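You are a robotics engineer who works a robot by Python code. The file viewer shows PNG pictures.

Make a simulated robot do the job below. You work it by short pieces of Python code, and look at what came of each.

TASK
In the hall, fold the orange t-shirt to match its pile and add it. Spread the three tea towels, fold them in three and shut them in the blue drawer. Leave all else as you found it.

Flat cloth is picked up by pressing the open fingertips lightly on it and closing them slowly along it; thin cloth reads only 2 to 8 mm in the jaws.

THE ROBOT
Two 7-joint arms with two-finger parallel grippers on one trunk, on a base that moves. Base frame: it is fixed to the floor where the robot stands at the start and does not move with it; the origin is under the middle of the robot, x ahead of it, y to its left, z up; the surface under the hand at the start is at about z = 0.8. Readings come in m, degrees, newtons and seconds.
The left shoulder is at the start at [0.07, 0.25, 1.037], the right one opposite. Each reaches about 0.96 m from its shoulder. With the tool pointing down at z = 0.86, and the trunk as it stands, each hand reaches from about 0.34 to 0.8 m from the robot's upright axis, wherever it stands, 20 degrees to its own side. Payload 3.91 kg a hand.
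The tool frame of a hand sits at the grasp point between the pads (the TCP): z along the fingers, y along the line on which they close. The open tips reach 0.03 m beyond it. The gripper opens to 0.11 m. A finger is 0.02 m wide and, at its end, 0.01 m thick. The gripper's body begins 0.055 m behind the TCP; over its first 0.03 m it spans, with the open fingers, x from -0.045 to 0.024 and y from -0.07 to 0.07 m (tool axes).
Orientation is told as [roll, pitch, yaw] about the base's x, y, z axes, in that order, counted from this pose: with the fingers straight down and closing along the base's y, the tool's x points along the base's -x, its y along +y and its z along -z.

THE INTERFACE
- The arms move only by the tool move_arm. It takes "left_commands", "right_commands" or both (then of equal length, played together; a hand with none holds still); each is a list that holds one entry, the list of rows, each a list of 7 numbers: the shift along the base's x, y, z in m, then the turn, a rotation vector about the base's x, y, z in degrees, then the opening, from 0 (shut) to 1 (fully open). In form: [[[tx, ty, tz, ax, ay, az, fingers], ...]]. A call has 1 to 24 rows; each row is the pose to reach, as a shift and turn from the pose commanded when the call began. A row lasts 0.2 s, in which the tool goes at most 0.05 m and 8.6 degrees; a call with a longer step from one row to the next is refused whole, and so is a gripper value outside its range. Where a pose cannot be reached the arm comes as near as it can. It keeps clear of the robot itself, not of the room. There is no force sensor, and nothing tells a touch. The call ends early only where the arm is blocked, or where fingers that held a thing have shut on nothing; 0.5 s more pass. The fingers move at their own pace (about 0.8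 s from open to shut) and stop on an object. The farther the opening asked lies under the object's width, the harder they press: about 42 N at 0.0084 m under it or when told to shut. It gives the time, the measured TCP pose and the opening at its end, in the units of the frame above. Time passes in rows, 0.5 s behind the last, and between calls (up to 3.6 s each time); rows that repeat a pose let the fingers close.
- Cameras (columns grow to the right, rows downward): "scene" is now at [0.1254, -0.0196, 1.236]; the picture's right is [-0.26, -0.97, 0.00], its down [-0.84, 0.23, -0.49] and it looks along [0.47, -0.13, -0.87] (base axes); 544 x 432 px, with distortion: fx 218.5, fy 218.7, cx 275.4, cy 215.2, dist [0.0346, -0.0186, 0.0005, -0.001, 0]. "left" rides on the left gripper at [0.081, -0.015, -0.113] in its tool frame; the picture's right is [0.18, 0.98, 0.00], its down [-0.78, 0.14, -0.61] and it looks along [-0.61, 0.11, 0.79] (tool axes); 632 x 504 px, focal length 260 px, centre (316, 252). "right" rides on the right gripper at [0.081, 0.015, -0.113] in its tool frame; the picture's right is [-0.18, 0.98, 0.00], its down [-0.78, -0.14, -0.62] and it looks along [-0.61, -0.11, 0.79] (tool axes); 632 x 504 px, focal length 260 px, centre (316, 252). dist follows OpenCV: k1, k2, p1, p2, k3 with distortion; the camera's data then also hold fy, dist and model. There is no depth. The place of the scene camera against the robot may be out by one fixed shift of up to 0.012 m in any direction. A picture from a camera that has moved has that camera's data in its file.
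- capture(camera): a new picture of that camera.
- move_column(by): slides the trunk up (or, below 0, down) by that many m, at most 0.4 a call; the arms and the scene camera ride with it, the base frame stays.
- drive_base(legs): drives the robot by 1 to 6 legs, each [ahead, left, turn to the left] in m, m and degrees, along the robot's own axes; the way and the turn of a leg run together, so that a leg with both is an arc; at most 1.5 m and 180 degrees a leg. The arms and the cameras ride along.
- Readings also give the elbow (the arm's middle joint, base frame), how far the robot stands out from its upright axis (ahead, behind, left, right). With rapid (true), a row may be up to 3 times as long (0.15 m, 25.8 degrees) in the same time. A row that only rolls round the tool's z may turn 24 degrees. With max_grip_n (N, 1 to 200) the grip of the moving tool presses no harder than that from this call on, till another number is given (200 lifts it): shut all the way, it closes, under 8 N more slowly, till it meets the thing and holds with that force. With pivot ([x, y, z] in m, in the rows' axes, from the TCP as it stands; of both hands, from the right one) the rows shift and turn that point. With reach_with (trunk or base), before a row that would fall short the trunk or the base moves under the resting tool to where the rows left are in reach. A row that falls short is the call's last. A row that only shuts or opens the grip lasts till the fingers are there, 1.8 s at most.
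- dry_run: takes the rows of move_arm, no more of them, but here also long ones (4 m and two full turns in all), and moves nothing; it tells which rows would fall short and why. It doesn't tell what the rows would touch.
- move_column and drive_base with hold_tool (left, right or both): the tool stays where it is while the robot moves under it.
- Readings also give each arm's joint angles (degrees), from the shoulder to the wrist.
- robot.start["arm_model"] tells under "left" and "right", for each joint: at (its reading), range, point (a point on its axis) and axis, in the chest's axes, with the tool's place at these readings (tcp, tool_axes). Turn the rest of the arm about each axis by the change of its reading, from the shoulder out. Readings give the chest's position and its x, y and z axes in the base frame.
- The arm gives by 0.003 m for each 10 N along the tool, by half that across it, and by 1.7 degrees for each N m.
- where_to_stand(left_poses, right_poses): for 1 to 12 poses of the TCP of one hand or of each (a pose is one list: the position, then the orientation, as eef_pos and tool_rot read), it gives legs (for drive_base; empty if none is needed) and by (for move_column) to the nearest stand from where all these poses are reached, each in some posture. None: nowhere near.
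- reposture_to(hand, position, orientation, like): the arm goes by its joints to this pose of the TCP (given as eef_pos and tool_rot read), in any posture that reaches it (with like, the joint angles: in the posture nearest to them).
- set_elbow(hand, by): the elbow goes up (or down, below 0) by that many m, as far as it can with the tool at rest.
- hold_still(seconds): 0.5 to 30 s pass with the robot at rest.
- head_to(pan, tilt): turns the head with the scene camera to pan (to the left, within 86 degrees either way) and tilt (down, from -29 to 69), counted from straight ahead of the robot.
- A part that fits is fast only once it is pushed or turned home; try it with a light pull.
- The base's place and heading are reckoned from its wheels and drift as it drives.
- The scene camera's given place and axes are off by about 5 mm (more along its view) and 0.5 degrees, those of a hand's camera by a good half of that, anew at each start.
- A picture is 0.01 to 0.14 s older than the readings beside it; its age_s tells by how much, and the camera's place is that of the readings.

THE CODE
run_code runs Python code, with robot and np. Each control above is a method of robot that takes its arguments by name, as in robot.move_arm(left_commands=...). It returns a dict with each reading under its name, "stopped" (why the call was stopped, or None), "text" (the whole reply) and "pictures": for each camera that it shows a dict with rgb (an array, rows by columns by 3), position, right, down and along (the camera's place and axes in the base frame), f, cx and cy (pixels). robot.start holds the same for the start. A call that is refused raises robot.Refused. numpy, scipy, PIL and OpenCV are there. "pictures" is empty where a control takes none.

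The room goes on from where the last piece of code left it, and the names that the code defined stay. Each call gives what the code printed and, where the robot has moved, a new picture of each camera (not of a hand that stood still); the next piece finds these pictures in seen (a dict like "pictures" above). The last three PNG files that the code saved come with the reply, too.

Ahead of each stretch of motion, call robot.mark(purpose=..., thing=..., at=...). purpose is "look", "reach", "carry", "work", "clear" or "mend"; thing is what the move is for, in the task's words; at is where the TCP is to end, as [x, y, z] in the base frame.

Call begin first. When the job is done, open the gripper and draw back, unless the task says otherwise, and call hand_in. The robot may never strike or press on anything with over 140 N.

Request:
begin()

```text
The code runs in /workdir/runs/start0.
clock: 0.0
left_eef_pos: [0.5574, 0.1516, 0.9491]
left_tool_rot: [-0.1, 0.4, 0.0]
left_opening: 0.11
left_joint angles: [100.7, 38.2, -88.1, 104.1, 100.6, -96.2, 66.5]
left_elbow: [0.391, 0.482, 1.098]
right_eef_pos: [0.4251, -0.2657, 0.9477]
right_tool_rot: [0.3, -0.3, 0.0]
right_opening: 0.11
right_joint angles: [102.9, 63.0, -86.0, 129.6, -75.8, 97.7, -112.2]
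right_elbow: [0.2641, -0.5969, 1.0831]
trunk travel left (down, up): [-0.472, 0.468]
robot x, y, heading: [-0.0015, 0.0027, 0.0]
stands out: [0.61, 0.29, 0.55, 0.67]
chest position: [0.0038, -0.0004, 1.0364]
chest axes: [[1.0, 0.0, -0.0036], [0.0, 1.0, 0.0005], [0.0036, -0.0005, 1.0]]
head pan, tilt: [-15.0, 60.7]
at 0 s; pictures: scene, right, left
```

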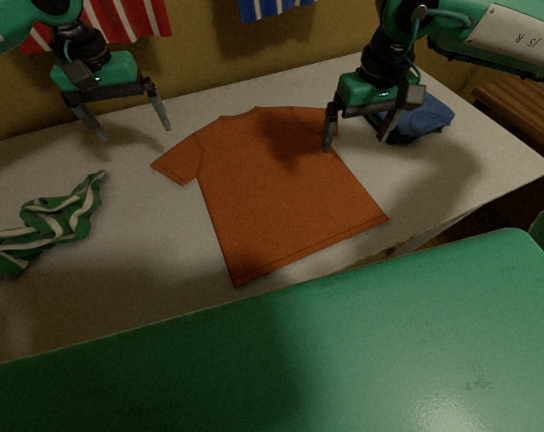

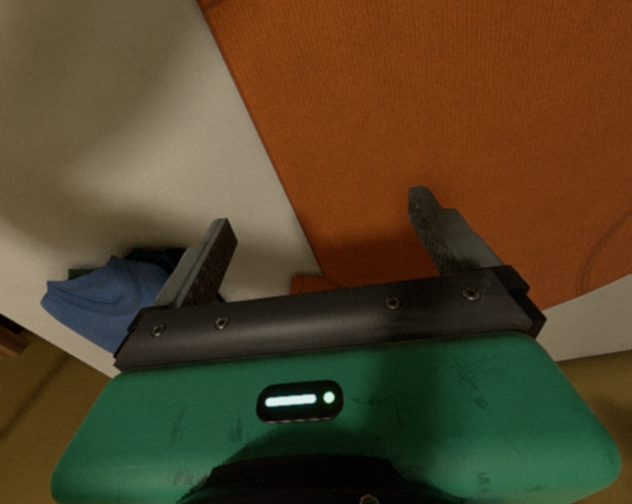

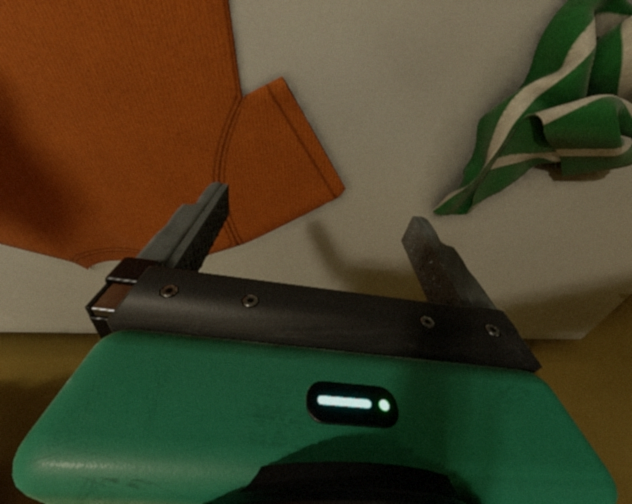

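```python
import numpy as np, cv2, json
from PIL import Image
print(robot.start.keys())
print({k:(v if k!='rgb' else v.shape) for k,v in robot.start['pictures']['scene'].items()})
print(robot.start['arm_model'])
def save(p,name,s=2):
    im=Image.fromarray(p['rgb']); im=im.resize((int(im.width*s),int(im.height*s)),Image.LANCZOS); im.save(name)
P={}
P['start']=robot.start['pictures']['scene']
robot.mark(purpose="look",thing="the hall: t-shirt piles, tea towels, blue drawer",at=[0.5574,0.1516,0.9491])
r=robot.head_to(pan=45,tilt=30)
print(r['text'])
P['l45']=robot.capture(camera='scene')['pictures']['scene']
save(P['l45'],'a.png')
r=robot.head_to(pan=0,tilt=25)
P['c25']=robot.capture(camera='scene')['pictures']['scene']
save(P['c25'],'b.png')
r=robot.head_to(pan=-55,tilt=30)
P['r55']=robot.capture(camera='scene')['pictures']['scene']
save(P['r55'],'c.png')
```

```text
dict_keys(['stopped', 'text', 'clock', 'left_eef_pos', 'left_tool_rot', 'left_opening', 'left_joint angles', 'left_elbow', 'right_eef_pos', 'right_tool_rot', 'right_opening', 'right_joint angles', 'right_elbow', 'trunk travel left (down, up)', 'robot x, y, heading', 'stands out', 'chest position', 'chest axes', 'head pan, tilt', 'pictures', 'arm_model'])
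{'position': array([ 0.1254, -0.0196,  1.236 ]), 'right': array([-2.583e-01, -9.661e-01,  4.000e-04]), 'down': array([-0.8444,  0.2255, -0.4859]), 'along': array([ 0.4694, -0.1259, -0.874 ]), 'f': 218.5, 'cx': 275.4, 'cy': 215.2, 'fy': 218.7, 'dist': array([ 0.0346, -0.0186,  0.0005, -0.001 ,  0.    ]), 'model': 'radial', 'age_s': 0.028, 'rgb': (432, 544, 3)}
{'left': {'at': [100.75, 38.24, -88.12, 104.09, 100.58, -96.16, 66.54], 'range': [[-66.0, 170.0], [-23.0, 147.0], [-147.0, 147.0], [2.0, 144.0], [-164.0, 164.0], [-115.0, 115.0], [-172.0, 172.0]], 'point': [[0.0663, 0.1749, 0.0005], [0.0663, 0.2505, 0.0004], [0.1588, 0.3248, 0.0183], [0.3867, 0.4824, 0.063], [0.4514, 0.3826, 0.0796], [0.5509, 0.1532, 0.1071], [0.5508, 0.153, 0.0521]], 'axis': [[0.0, -1.0, 0.0005], [-0.1901, 0.0005, 0.9818], [-0.7711, -0.619, -0.149], [0.2099, -0.0262, -0.9774], [-0.3952, 0.9121, -0.1093], [-0.9176, -0.3975, 0.0014], [0.0005, 0.0025, 1.0]], 'slides': [False, False, False, False, False, False, False], 'tcp': [0.5508, 0.1527, -0.0829], 'tool_axes': [[-1.0, 0.0007, 0.0005], [0.0007, 1.0, -0.0025], [-0.0005, -0.0025, -1.0]]}, 'right': {'at': [102.93, 63.04, -85.96, 129.65, -75.85, 97.66, -112.17], 'range': [[-66.0, 170.0], [-23.0, 147.0], [-147.0, 147.0], [2.0, 144.0], [-164.0, 164.0], [-115.0, 115.0], [-172.0, 172.0]], 'point': [[0.0663, -0.1739, 0.0007], [0.0663, -0.2495, 0.0007], [0.1192, -0.3564, 0.0131], [0.2599, -0.5969, 0.0475], [0.3216, -0.4963, 0.0694], [0.4154, -0.2656, 0.1052], [0.4161, -0.2653, 0.0502]], 'axis': [[0.0, -1.0, 0.0005], [0.2273, -0.0005, -0.9738], [0.4415, -0.8912, 0.1035], [-0.2879, -0.0315, 0.9571], [0.3726, 0.917, 0.1422], [-0.9258, 0.3778, -0.0107], [0.0133, 0.0043, -0.9999]], 'slides': [False, False, False, False, False, False, False], 'tcp': [0.4179, -0.2647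, -0.0848], 'tool_axes': [[-0.9999, 0.0004, -0.0133], [0.0004, 1.0, 0.0043], [0.0133, 0.0043, -0.9999]]}}
clock: 1.7
left_eef_pos: [0.5575, 0.1514, 0.9493]
left_tool_rot: [-0.1, 0.5, 0.0]
left_opening: 0.11
left_joint angles: [100.8, 38.2, -88.1, 104.0, 100.6, -96.2, 66.5]
left_elbow: [0.391, 0.482, 1.098]
right_eef_pos: [0.4251, -0.2659, 0.9478]
right_tool_rot: [0.3, -0.3, 0.0]
right_opening: 0.11
right_joint angles: [102.9, 63.1, -85.9, 129.6, -75.8, 97.7, -112.2]
right_elbow: [0.264, -0.598, 1.0832]
trunk travel left (down, up): [-0.472, 0.468]
robot x, y, heading: [-0.0015, 0.0027, 0.0]
stands out: [0.61, 0.29, 0.55, 0.67]
chest position: [0.0038, -0.0004, 1.0364]
chest axes: [[1.0, 0.0, -0.0036], [0.0, 1.0, 0.0005], [0.0036, -0.0005, 1.0]]
head pan, tilt: [45.0, 30.0]
at 5 s; pictures: scene, a.png, b.png, c.png
```

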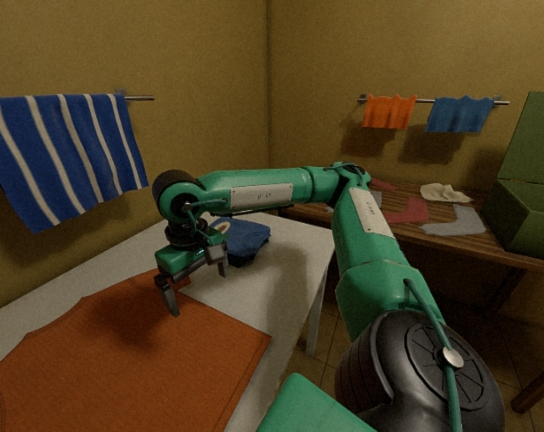

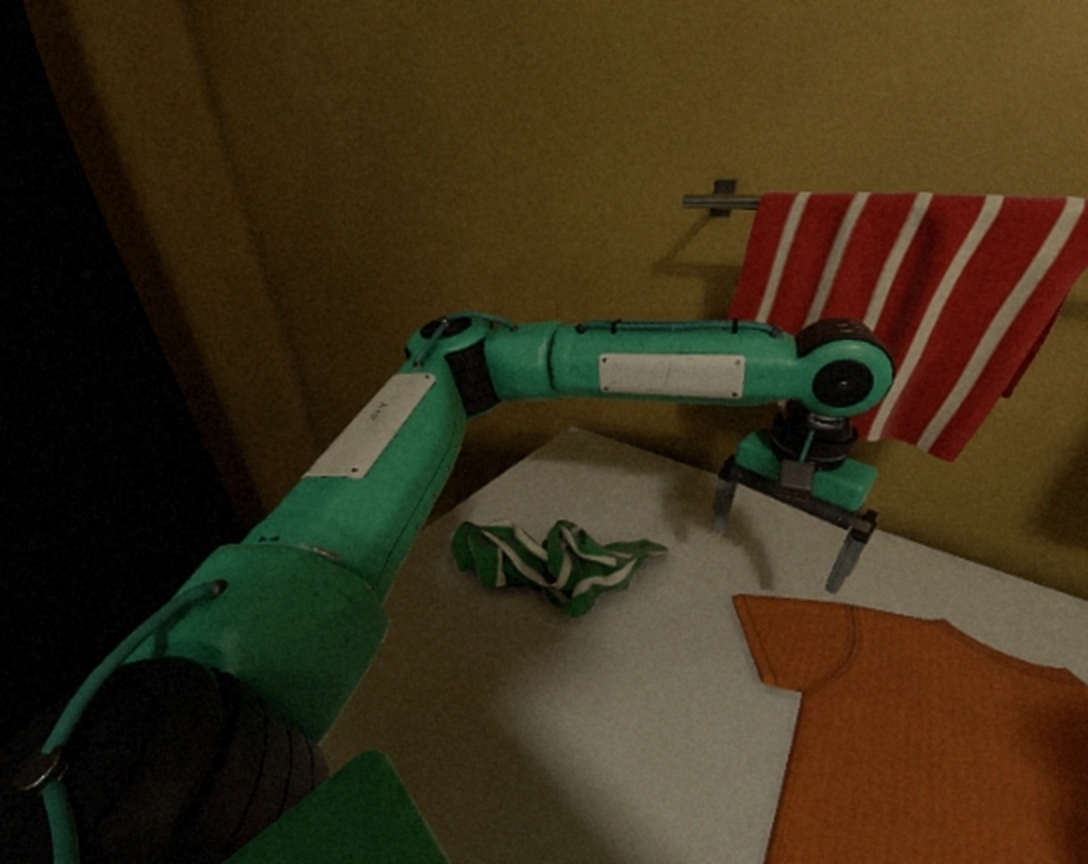

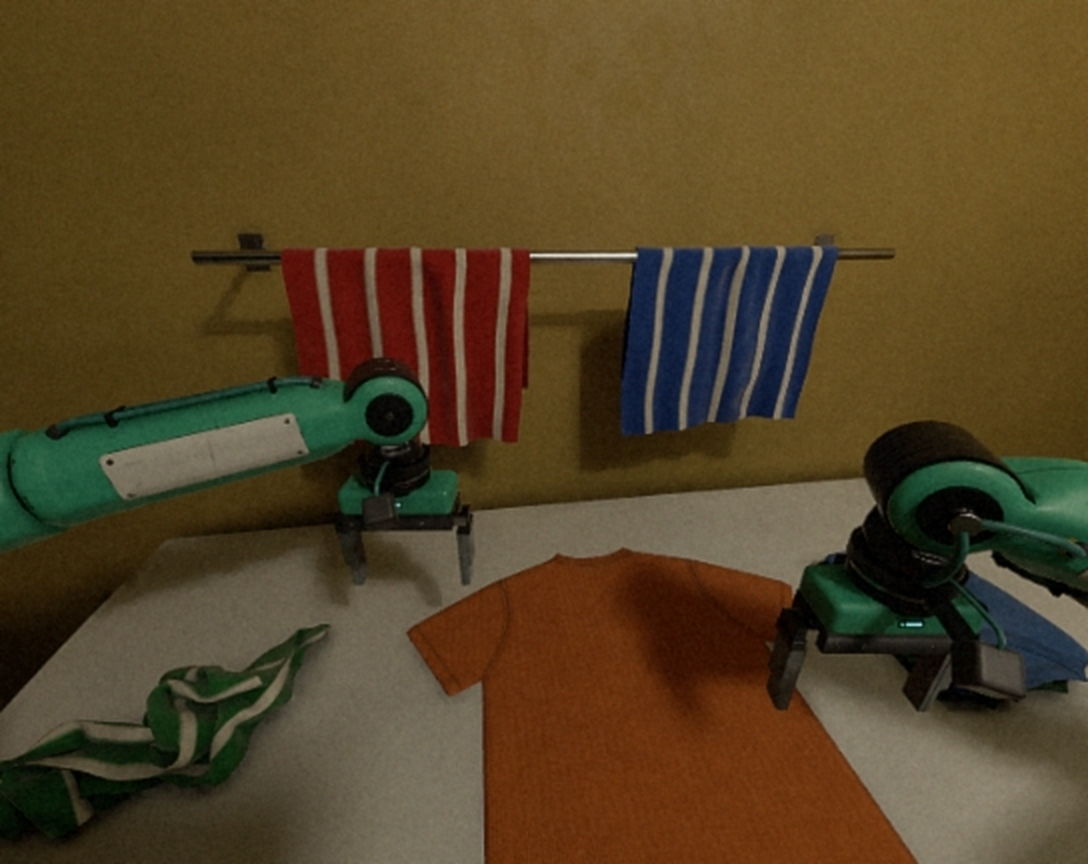

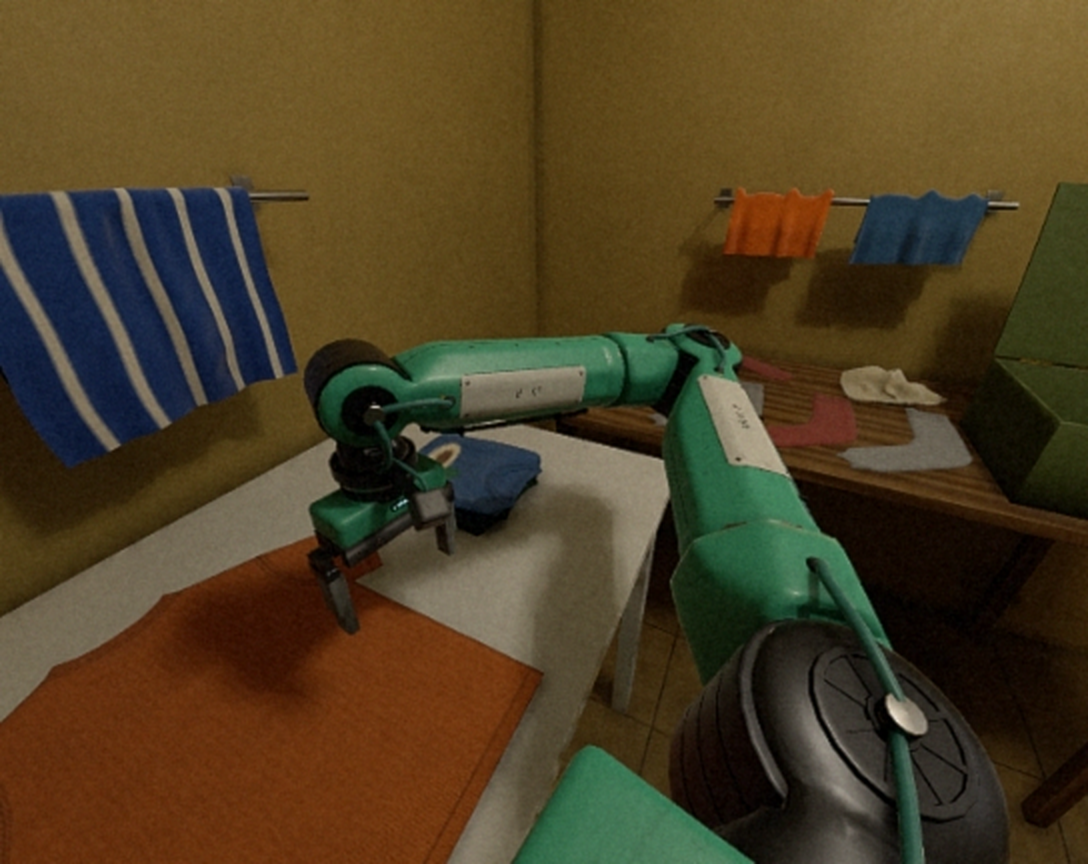

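```python
r=robot.head_to(pan=-86,tilt=25)
P['r86']=robot.capture(camera='scene')['pictures']['scene']
save(P['r86'],'a.png')
r=robot.head_to(pan=86,tilt=25)
P['l86']=robot.capture(camera='scene')['pictures']['scene']
save(P['l86'],'b.png')
```

```text
at 9 s; pictures: scene, a.png, b.png
```

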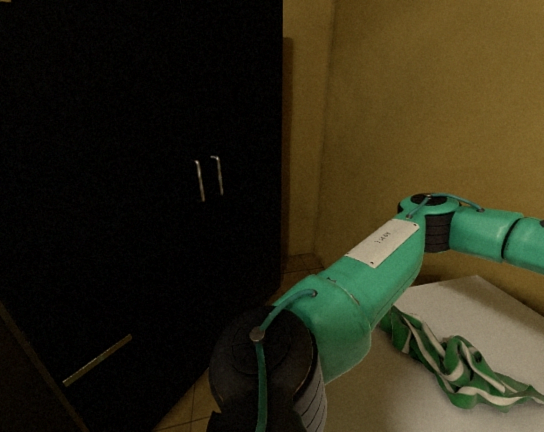

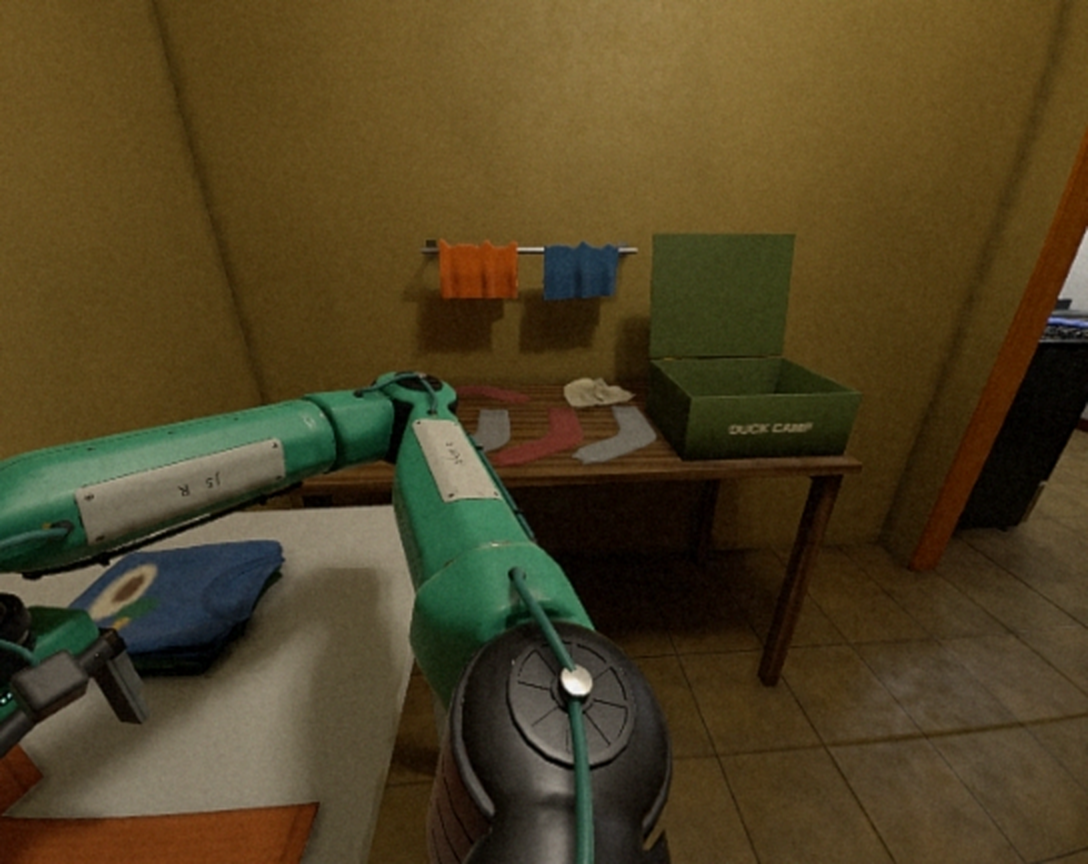

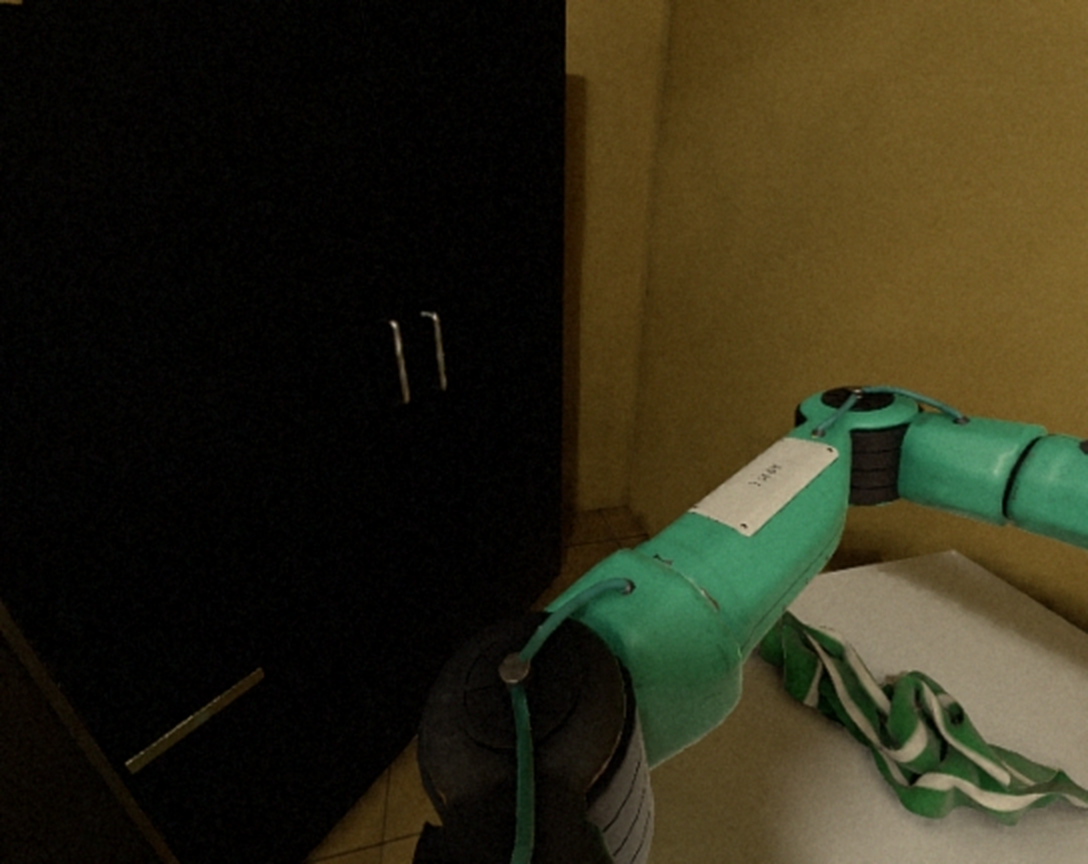

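```python
from scipy.spatial.transform import Rotation as Rot
def ray(p,u,v):
    if 'dist' in p and p.get('dist') is not None:
        K=np.array([[p['f'],0,p['cx']],[0,p.get('fy',p['f']),p['cy']],[0,0,1]])
        x,y=cv2.undistortPoints(np.array([[[u,v]]],float),K,np.array(p['dist']))[0,0]
    else:
        x=(u-p['cx'])/p['f']; y=(v-p['cy'])/p['f']
    d=np.array(p['along'])+x*np.array(p['right'])+y*np.array(p['down'])
    return np.array(p['position']),d/np.linalg.norm(d)
def onz(p,u,v,z):
    o,d=ray(p,u,v); return o+d*(z-o[2])/d[2]
def onplane(p,u,v,p0,n):
    o,d=ray(p,u,v); return o+d*np.dot(np.array(p0)-o,n)/np.dot(d,n)
def proj(p,X):
    X=np.asarray(X,float); D=X-np.array(p['position'])
    z=D@np.array(p['along']); x=D@np.array(p['right'])/z; y=D@np.array(p['down'])/z
    if 'dist' in p and p.get('dist') is not None:
        k1,k2,p1,p2,k3=p['dist']; r2=x*x+y*y
        rad=1+k1*r2+k2*r2**2+k3*r2**3
        bad=r2>3.3
        x,y=x*rad+2*p1*x*y+p2*(r2+2*x*x), y*rad+p1*(r2+2*y*y)+2*p2*x*y
        z=np.where(bad,-1,z)
    u=p['f']*x+p['cx']; v=p.get('fy',p['f'])*y+p['cy']
    u=np.where(z>0,u,-1e4); v=np.where(z>0,v,-1e4)
    return np.stack([u,v],-1)
def tri(obs):
    A=np.zeros((3,3)); b=np.zeros(3); R=[]
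    for p,u,v in obs:
        o,d=ray(p,u,v); M=np.eye(3)-np.outer(d,d); A+=M; b+=M@o; R.append((o,M))
    X=np.linalg.solve(A,b)
    return X,[float(np.linalg.norm(M@(X-o))) for o,M in R]
def ortho(p,z,xr=(0.15,0.95),yr=(-0.9,0.8),res=0.0015,grid=0.1,gain=1.5,name=None):
    xs=np.arange(xr[1],xr[0],-res); ys=np.arange(yr[1],yr[0],-res)
    Y,X=np.meshgrid(ys,xs); W=np.stack([X,Y,np.full_like(X,z)],-1)
    uv=proj(p,W).astype(np.float32)
    im=cv2.remap(p['rgb'],uv[...,0],uv[...,1],cv2.INTER_CUBIC)
    im=np.clip(255*(im/255.)**(1/gain),0,255).astype(np.uint8).copy()
    if grid:
        ov=im.copy()
        for x in np.arange(np.ceil(xr[0]/grid)*grid,xr[1],grid):
            r=int(round((xr[1]-x)/res)); cv2.line(ov,(0,r),(im.shape[1],r),(0,255,255),1); cv2.putText(im,'%.2f'%x,(2,r-2),0,0.4,(255,255,0),1);cv2.putText(ov,'%.2f'%x,(2,r-2),0,0.4,(255,255,0),1)
        for y in np.arange(np.ceil(yr[0]/grid)*grid,yr[1],grid):
            c=int(round((yr[1]-y)/res)); cv2.line(ov,(c,0),(c,im.shape[0]),(0,255,255),1); cv2.putText(im,'%.2f'%y,(c+2,12),0,0.4,(255,255,0),1);cv2.putText(ov,'%.2f'%y,(c+2,12),0,0.4,(255,255,0),1)
        im=cv2.addWeighted(im,0.7,ov,0.3,0)
    if name: Image.fromarray(im).save(name)
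    return im
def cap(c,n=1):
    ps=[robot.capture(camera=c)['pictures'][c] for i in range(n)]
    p=dict(ps[-1]); p['rgb']=np.mean([q['rgb'] for q in ps],0).round().astype(np.uint8); return p
def crop(p,box,name,s=4,gain=1.5):
    im=p['rgb'][box[1]:box[3],box[0]:box[2]]
    im=np.clip(255*(im/255.)**(1/gain),0,255).astype(np.uint8)
    im=cv2.resize(im,None,fx=s,fy=s,interpolation=cv2.INTER_CUBIC)
    st=20 if s>=3 else 50
    for u in range((box[0]//st+1)*st,box[2],st):
        c=int((u-box[0]+0.5)*s); cv2.line(im,(c,0),(c,8),(255,255,0),1); cv2.putText(im,str(u),(c-12,20),0,0.4,(255,255,0),1)
    for v in range((box[1]//st+1)*st,box[3],st):
        c=int((v-box[1]+0.5)*s); cv2.line(im,(0,c),(8,c),(255,255,0),1); cv2.putText(im,str(v),(10,c+4),0,0.4,(255,255,0),1)
    Image.fromarray(im).save(name)
robot.head_to(pan=-35,tilt=42)
P['s1']=cap('scene',4); P['L0']=cap('left',2); P['R0']=cap('right',2)
crop(P['s1'],(0,0,544,432),'a.png',2.2)
ortho(P['s1'],0.8,name='b.png')
for k in ['s1','L0','R0']: print({a:b for a,b in P[k].items() if a!='rgb'})
```

```text
{'position': array([ 0.1327, -0.055 ,  1.2638]), 'right': array([-0.5716, -0.8205,  0.0016]), 'down': array([-0.5513,  0.3826, -0.7414]), 'along': array([ 0.6078, -0.4247, -0.671 ]), 'f': 218.5, 'cx': 275.4, 'cy': 215.2, 'fy': 218.7, 'dist': array([ 0.0346, -0.0186,  0.0005, -0.001 ,  0.    ]), 'model': 'radial', 'age_s': 0.042}
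{'position': array([0.4779, 0.137 , 1.0638]), 'right': array([-1.778e-01,  9.841e-01,  2.000e-04]), 'down': array([0.7803, 0.1408, 0.6093]), 'along': array([ 0.5997,  0.1085, -0.7929]), 'f': 259.5, 'cx': 316.0, 'cy': 252.0, 'age_s': 0.026}
{'position': array([ 0.3433, -0.2511,  1.0607]), 'right': array([0.1784, 0.9839, 0.0068]), 'down': array([ 0.7717, -0.1442,  0.6194]), 'along': array([ 0.6104, -0.1053, -0.785 ]), 'f': 259.5, 'cx': 316.0, 'cy': 252.0, 'age_s': 0.02}
at 12 s; pictures: scene, a.png, b.png
```

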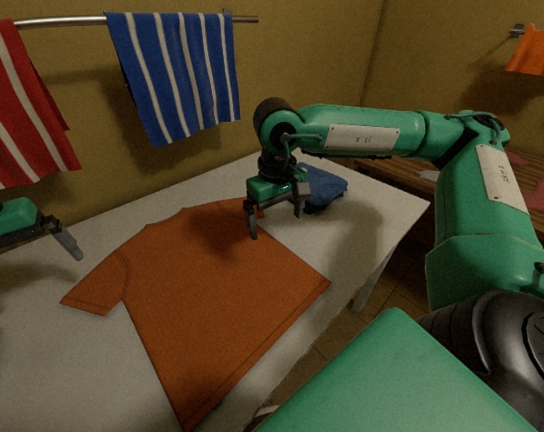

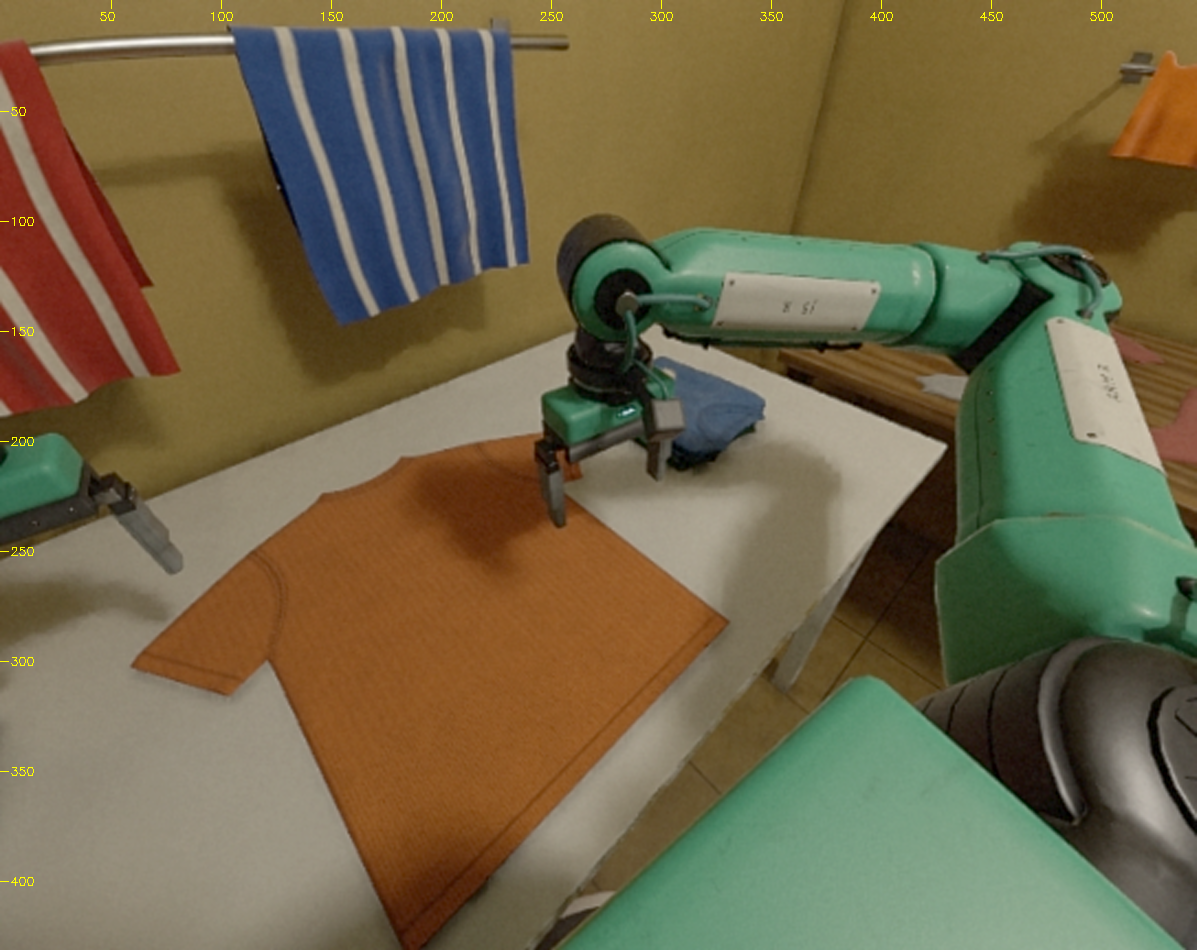

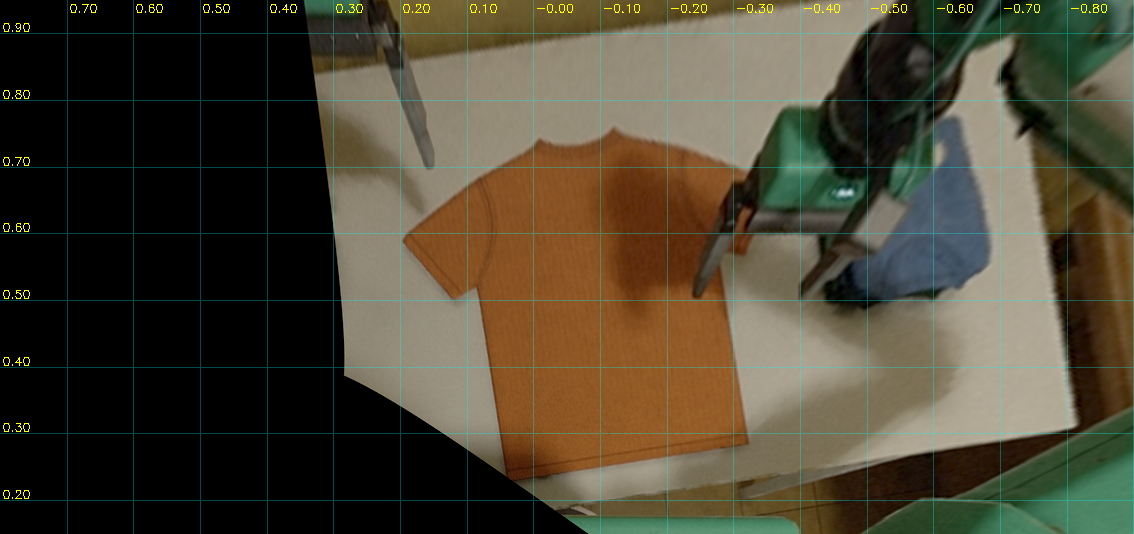

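```python
crop(P['L0'],(200,50,380,230),'a.png',5)
crop(P['s1'],(40,240,180,340),'b.png',7)
crop(P['r86'],(10,250,170,350),'c.png',7)
```

```text
at 12 s; pictures: a.png, b.png, c.png
```

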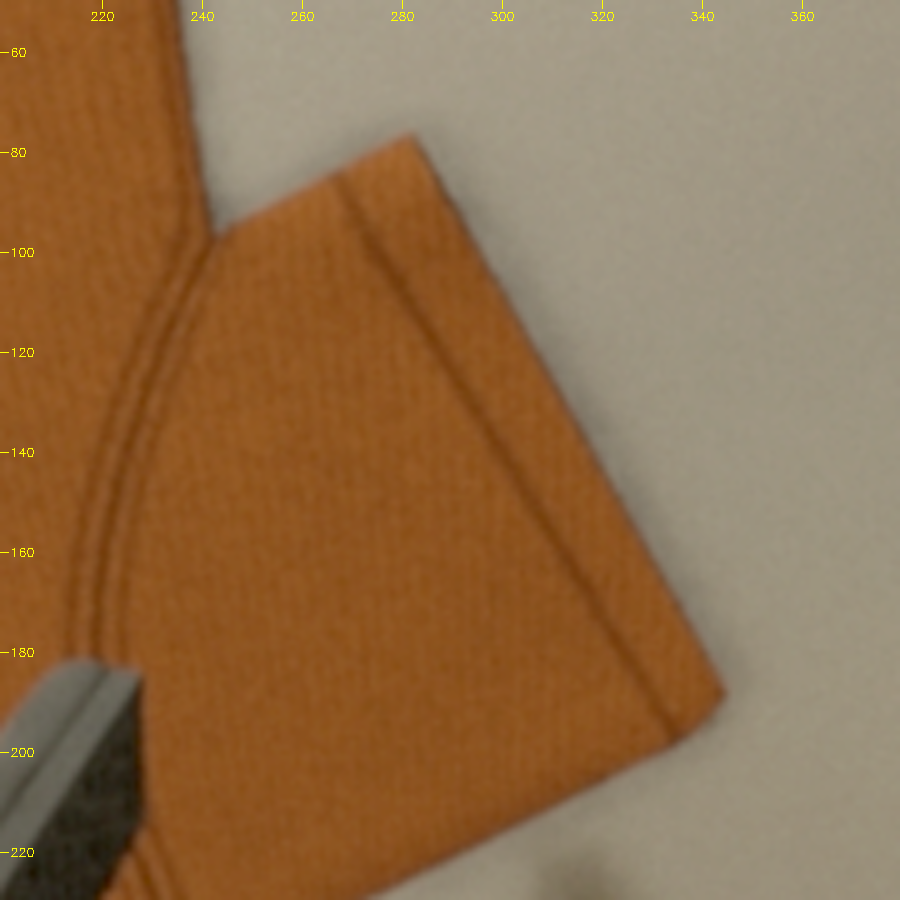

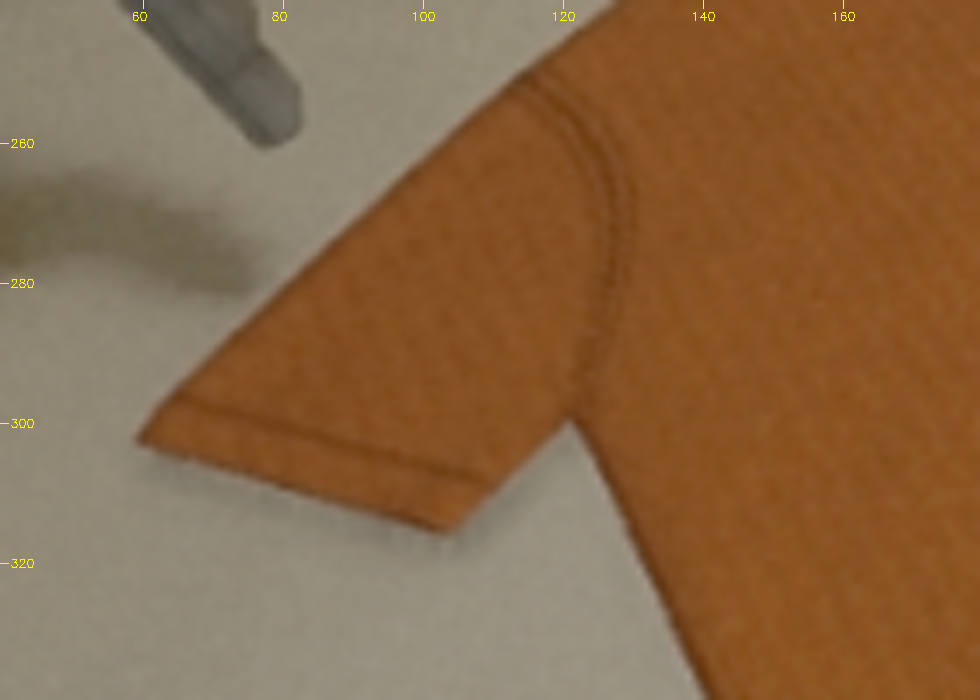

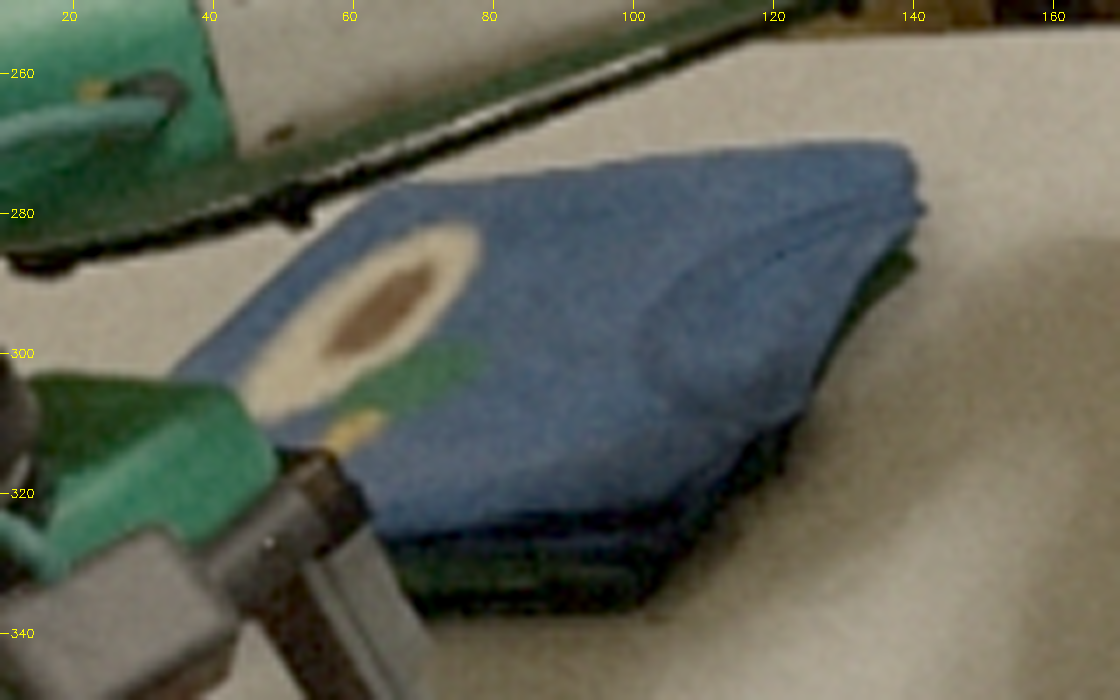

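```python
for a,b in [((344.5,188),(59,302.3)),((282,76),(104,315.5)),((242.5,96.5),(121,299.3))]:
    print(tri([(P['L0'],*a),(P['s1'],*b)]))
ims=[ortho(P[k],0.8,xr=(0.05,1.05),yr=(-0.95,0.95),res=0.0016) for k in ['l45','r86','start']]
for im,n in zip(ims,'abc'): Image.fromarray(im).save(n+'.png')
```

```text
(array([0.5801117 , 0.1881495 , 0.81132558]), [0.002926630419107412, 0.0029266304191073317])
(array([0.49630452, 0.11464353, 0.80848881]), [0.0025982951988165756, 0.0025982951988166407])
(array([0.5168546 , 0.08250302, 0.80678231]), [0.0024465324378602194, 0.0024465324378602007])
at 12 s; pictures: a.png, b.png, c.png
```

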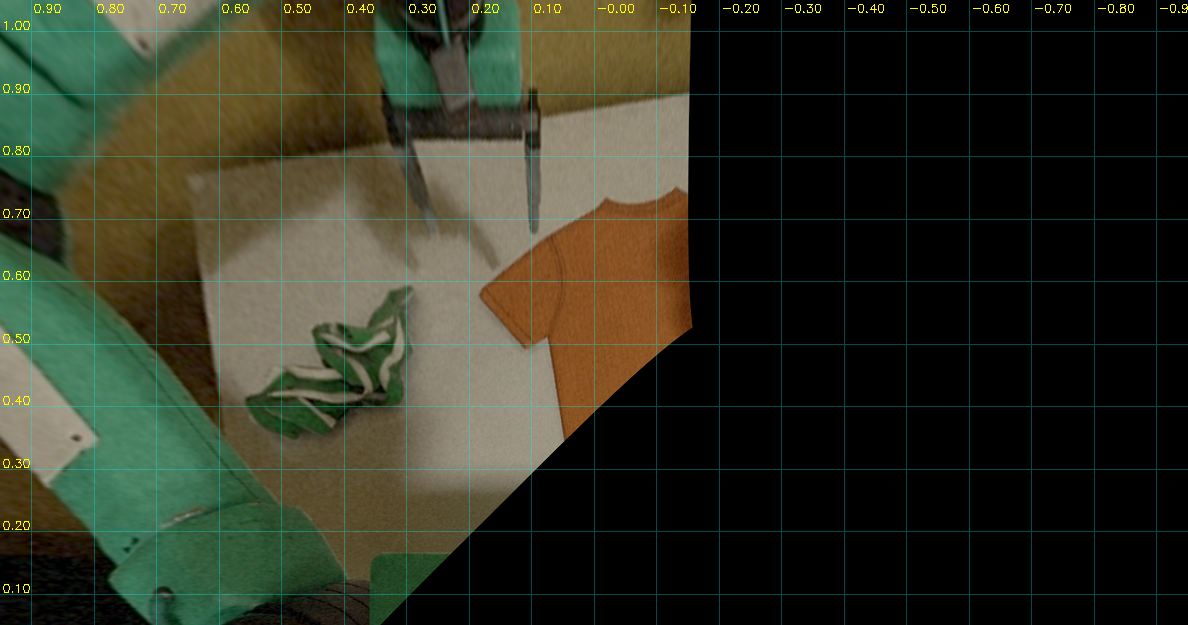

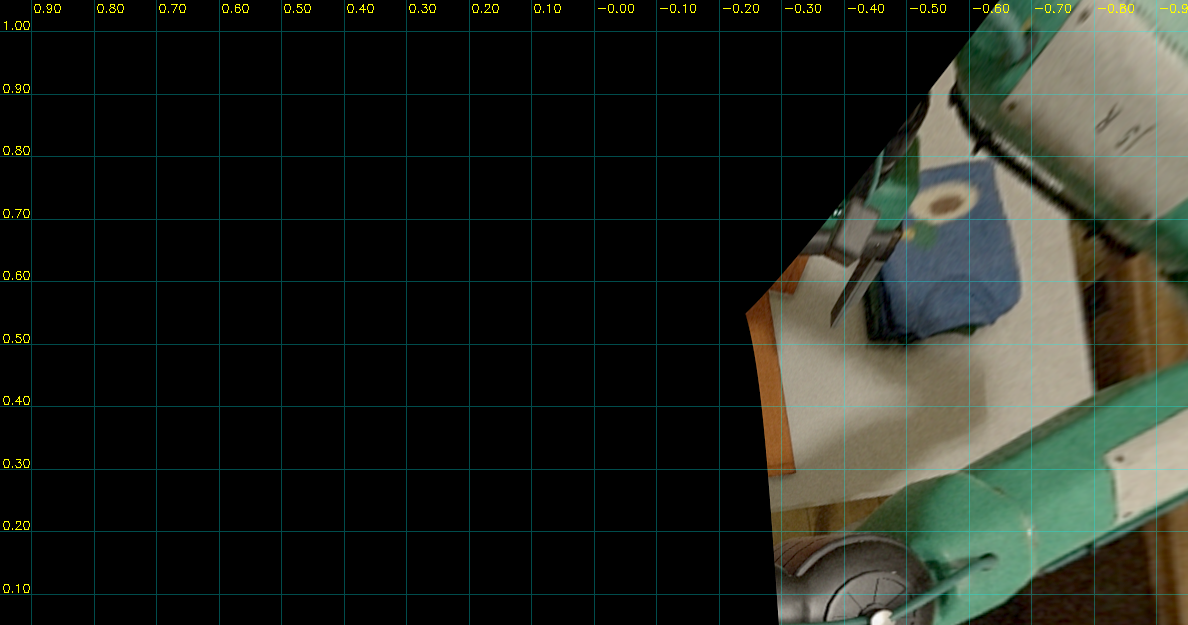

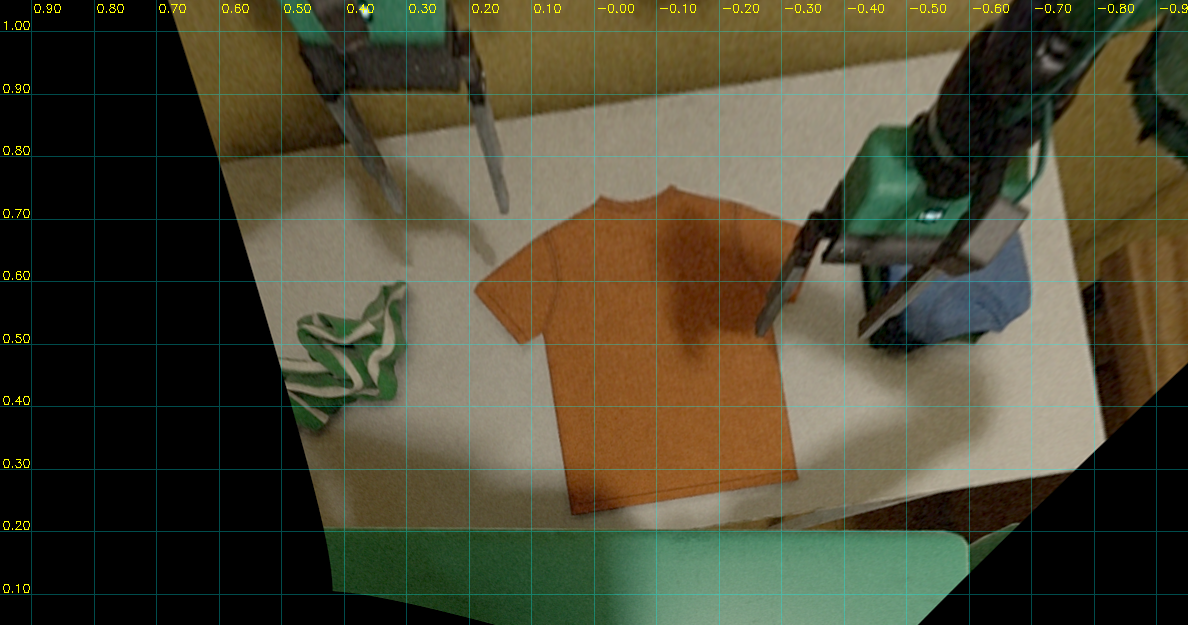

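```python
crop(P['start'],(140,95,400,300),'a.png',4.5)
def R_of(rpy): # tool rotation matrix from told orientation
    return Rot.from_euler('xyz',rpy,degrees=True).as_matrix()@np.diag([-1,1,-1.])
ST={}
def upd(r):
    global ST
    for k,v in r.items():
        if k not in('pictures',): ST[k]=v
    return r
upd(robot.start)
def dry(hand,poses):
    p0=np.array(ST[hand+'_eef_pos']); R0=Rot.from_euler('xyz',ST[hand+'_tool_rot'],degrees=True)
    rows=[list(np.array(p)-p0)+list((R*R0.inv()).as_rotvec(degrees=True))+[0.5] for p,R in poses]
    r=robot.dry_run(**{hand+'_commands':[rows]})
    return r['text']
E=lambda *a: Rot.from_euler('xyz',a,degrees=True)
print(dry('right',[((0.36,0.16,0.90),E(0,0,0)),((0.34,0.16,0.835),E(0,0,0)),((0.34,0.09,0.92),E(15,0,0)),((0.34,0.02,0.84),E(30,0,0))]))
print(dry('left',[((0.69,0.27,0.90),E(0,0,0)),((0.69,0.27,0.835),E(0,0,0)),((0.69,0.09,1.0),E(15,0,0)),((0.69,-0.1,0.84),E(30,0,0))]))
print(dry('left',[((0.8,0.08,0.90),E(0,0,0)),((0.80,0.08,0.835),E(0,0,0)),((0.57,0.08,1.05),E(0,-15,0)),((0.34,0.08,0.85),E(0,-30,0))]))
```

```text
every row is in reach
left hand would fall short: row 4 (row 4: joint 2 at its end (1 is at the shoulder); short by 0.005 m and 0.0 degrees; no clear posture reaches the last pose from here; it does with the base 0.1 m ahead and 0.0 to the left; it does with the tool turned by [-11.0, -9.0, -5.0] degrees about the base axes; with reach_with the robot looks for a place from which the rows are in reach)
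left hand would fall short: row 4 (row 4: joint 4 at its end (1 is at the shoulder); short by 0.051 m and 2.0 degrees; the last pose is in reach with the trunk moved by 0.15 m; with reach_with the robot looks for a place from which the rows are in reach)
at 12 s; pictures: scene, a.png
```

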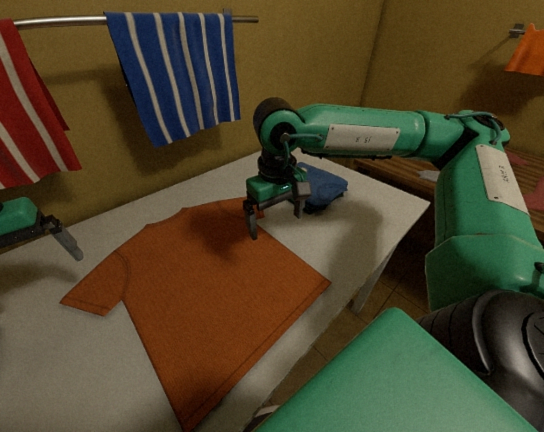

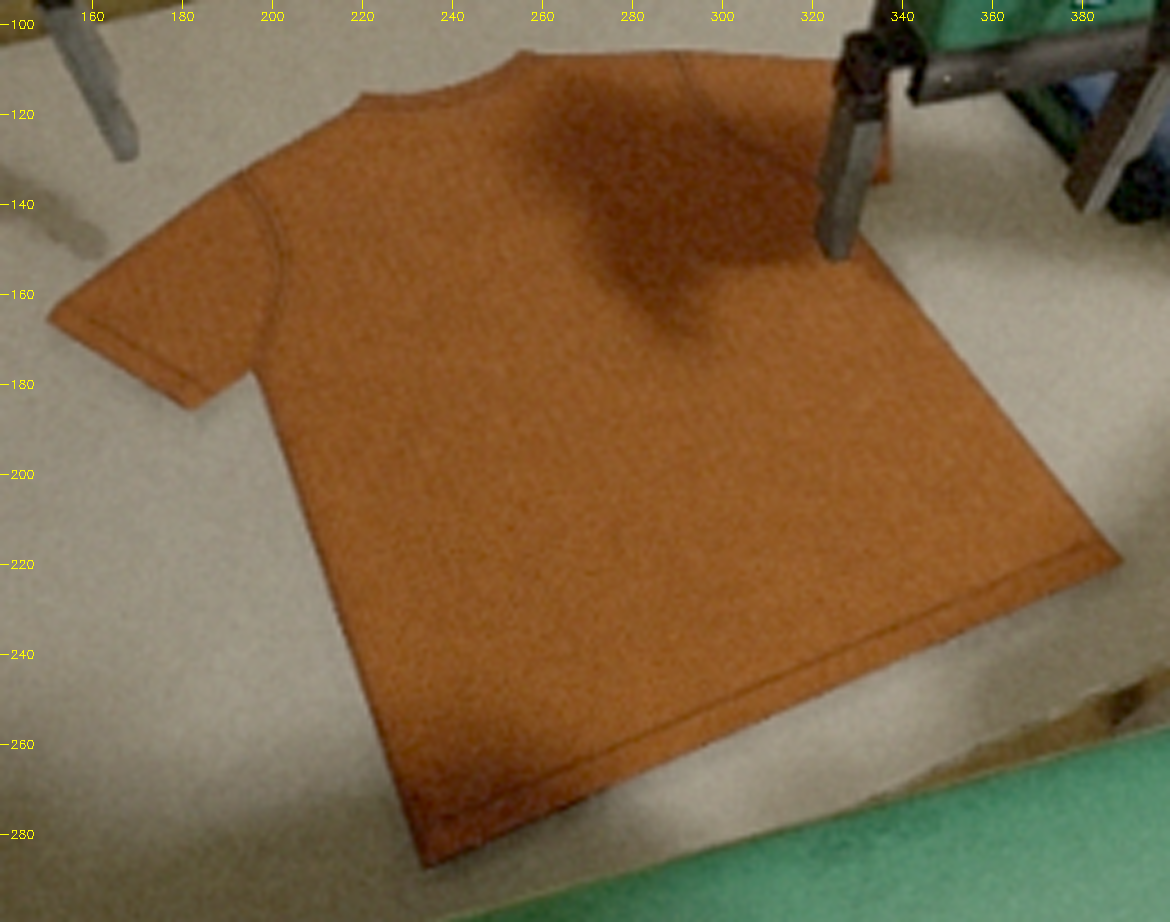

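```python
pts=dict(hemL=(234,287.5),hemR=(389,219),pitL=(196,177),slLo=(182,185.5),slOut=(150,165),shL=(193,132.5),neckL=(220,115),neckR=(255.5,105.7),shR=(290,105.7),slRlo=(337.5,135))
W={k:onz(P['start'],*v,0.807) for k,v in pts.items()}
H=(W['hemL']+W['hemR'])/2; N=(W['neckL']+W['neckR'])/2
print(H,N,np.degrees(np.arctan2(*(N-H)[[1,0]])), np.degrees(np.arctan2(*(W['hemL']-W['hemR'])[[1,0]]))-90)
u=(N-H)/np.linalg.norm(N-H); w=np.array([-u[1],u[0],0])
for k,v in W.items(): print(k,v.round(3),round((v-H)@u,3),round((v-H)@w,3))
from scipy.optimize import least_squares
AM=robot.start['arm_model']
def fk(hand,q):
    m=AM[hand]; R=np.eye(3); t=np.zeros(3); pts=[]
    for i in range(7):
        a=np.array(m['axis'][i]); a=a/np.linalg.norm(a); p=np.array(m['point'][i])
        pts.append(R@p+t)
        Ri=Rot.from_rotvec(a*np.radians(q[i]-m['at'][i])).as_matrix()
        t=R@(p-Ri@p)+t; R=R@Ri
    return R@np.array(m['tcp'])+t, R@np.array(m['tool_axes']).T, np.array(pts)
def ik(hand,p,Rt,q0,margin=3):
    m=AM[hand]; lo=np.array(m['range'])[:,0]+margin; hi=np.array(m['range'])[:,1]-margin
    q0=np.clip(q0,lo+1e-3,hi-1e-3)
    def f(q):
        x,R,_=fk(hand,q)
        return np.r_[(x-p)*1000,Rot.from_matrix(R@Rt.T).as_rotvec(degrees=True)*3,(q-q0)*0.01]
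    s=least_squares(f,q0,bounds=(lo,hi),max_nfev=60)
    return s.x,np.linalg.norm(s.fun[:3]),np.linalg.norm(s.fun[3:6])/3
D0=np.diag([-1,1,-1.])
def chk(hand,poses,zc,q0=None,v=True):
    q=np.array(ST[hand+'_joint angles'] if q0 is None else q0,float)
    for p,R in poses:
        q,e,er=ik(hand,np.array(p)-[0.004,0,zc],R.as_matrix()@D0,q)
        if v: print(hand,np.round(p,2),'err %.1f %.1f'%(e,er),q.round(0),'elbow',(fk(hand,q)[2][3]+[0,0,zc]).round(2))
    return q
for zc in [1.04,1.2]:
    print(zc)
    chk('right',[((0.33,0.16,0.90),E(0,0,0)),((0.33,0.16,0.835),E(0,0,0)),((0.33,0.09,0.92),E(15,0,0)),((0.33,0.02,0.84),E(30,0,0))],zc)
    chk('left',[((0.66,0.27,0.90),E(0,0,0)),((0.66,0.27,0.835),E(0,0,0)),((0.66,0.09,1.0),E(15,0,0)),((0.66,-0.1,0.84),E(30,0,0))],zc)
    chk('left',[((0.77,0.08,0.90),E(0,0,0)),((0.77,0.08,0.835),E(0,0,0)),((0.55,0.08,1.05),E(0,-15,0)),((0.32,0.08,0.85),E(0,-30,0))],zc)
```

```text
[ 0.25346168 -0.14362739  0.807     ] [ 0.73640965 -0.06607932  0.807     ] 9.122246957896085 9.029386520408167
hemL [0.225 0.034 0.807] 0.0 0.18
hemR [ 0.282 -0.322  0.807] -0.0 -0.18
pitL [0.511 0.08  0.807] 0.29 0.18
slLo [0.493 0.115 0.807] 0.278 0.217
slOut [0.579 0.189 0.807] 0.374 0.276
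shL [0.673 0.074 0.807] 0.448 0.148
neckL [ 0.728 -0.01   0.807] 0.49 0.056
neckR [ 0.744 -0.122  0.807] 0.488 -0.056
shR [ 0.717 -0.225  0.807] 0.445 -0.154
slRlo [ 0.559 -0.316  0.807] 0.274 -0.219
1.04
right [0.33 0.16 0.9 ] err 0.0 0.0 [100.  -6. -90. 108. -80.  86. -66.] elbow [ 0.46 -0.19  1.11]
right [0.33 0.16 0.84] err 0.0 0.0 [ 95.  -7. -96. 108. -87.  82. -66.] elbow [ 0.46 -0.18  1.08]
right [0.33 0.09 0.92] err 0.0 0.0 [ 97.  11. -85. 125. -87.  77. -65.] elbow [ 0.46 -0.3   1.1 ]
right [0.33 0.02 0.84] err 0.0 0.0 [  83.   30.  -91.  138. -107.   63.  -70.] elbow [ 0.42 -0.43  1.  ]
left [0.66 0.27 0.9 ] err 0.0 0.0 [ 96.  43. -92.  86.  94. -93.  43.] elbow [0.37 0.51 1.07]
left [0.66 0.27 0.84] err 0.0 0.0 [ 91.  43. -94.  86.  91. -87.  43.] elbow [0.37 0.51 1.04]
left [0.66 0.09 1.  ] err 0.0 0.0 [ 106.   16.  -94.   73.   96. -108.   56.] elbow [0.44 0.34 1.15]
left [ 0.66 -0.1   0.84] err 0.0 0.0 [  92.  -19. -105.   39.   87. -107.   55.] elbow [0.44 0.1  1.05]
left [0.77 0.08 0.9 ] err 0.0 0.0 [ 95.   9. -93.  47.  95. -92.  38.] elbow [0.46 0.29 1.07]
left [0.77 0.08 0.84] err 0.0 0.0 [ 90.   9. -94.  48.  93. -87.  39.] elbow [0.46 0.29 1.04]
left [0.55 0.08 1.05] err 0.0 0.0 [110.  30. -85. 105.  96. -96.  76.] elbow [0.4  0.43 1.16]
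left [0.32 0.08 0.85] err 30.2 10.9 [  86.   16.  -91.  141.   71. -112.  124.] elbow [0.45 0.34 1.01]
1.2
right [0.33 0.16 0.9 ] err 0.0 0.0 [  79.   -6.  -99.  106. -103.   86.  -67.] elbow [ 0.45 -0.19  1.12]
right [0.33 0.16 0.84] err 0.0 0.0 [  74.   -6. -105.  102. -108.   81.  -68.] elbow [ 0.45 -0.19  1.09]
right [0.33 0.09 0.92] err 0.0 0.0 [  77.   11.  -97.  123. -111.   76.  -66.] elbow [ 0.45 -0.31  1.11]
right [0.33 0.02 0.84] err 0.0 0.0 [  66.   31. -103.  129. -130.   55.  -75.] elbow [ 0.39 -0.44  1.05]
left [0.66 0.27 0.9 ] err 0.0 0.0 [ 84.  42. -98.  84.  87. -78.  43.] elbow [0.38 0.5  1.17]
left [0.66 0.27 0.84] err 0.0 0.0 [ 79.  40. -99.  80.  84. -73.  42.] elbow [0.38 0.49 1.14]
left [0.66 0.09 1.  ] err 0.0 0.0 [ 94.  17. -99.  77.  88. -96.  60.] elbow [0.45 0.35 1.23]
left [ 0.66 -0.1   0.84] err 6.3 2.3 [  72.  -20.  -90.   32.   58. -101.   53.] elbow [0.42 0.09 1.08]
left [0.77 0.08 0.9 ] err 0.0 0.0 [ 83.   8. -96.  44.  91. -80.  37.] elbow [0.46 0.28 1.15]
left [0.77 0.08 0.84] err 0.0 0.0 [ 78.   5. -97.  38.  89. -76.  34.] elbow [0.46 0.26 1.12]
left [0.55 0.08 1.05] err 0.0 0.0 [ 95.  31. -91. 112.  80. -88.  81.] elbow [0.42 0.44 1.23]
left [0.32 0.08 0.85] err 0.1 0.0 [  66.   25. -114.  141.   25. -103.  120.] elbow [0.4  0.4  1.05]
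at 12 s; pictures: none, as the robot has not moved
```

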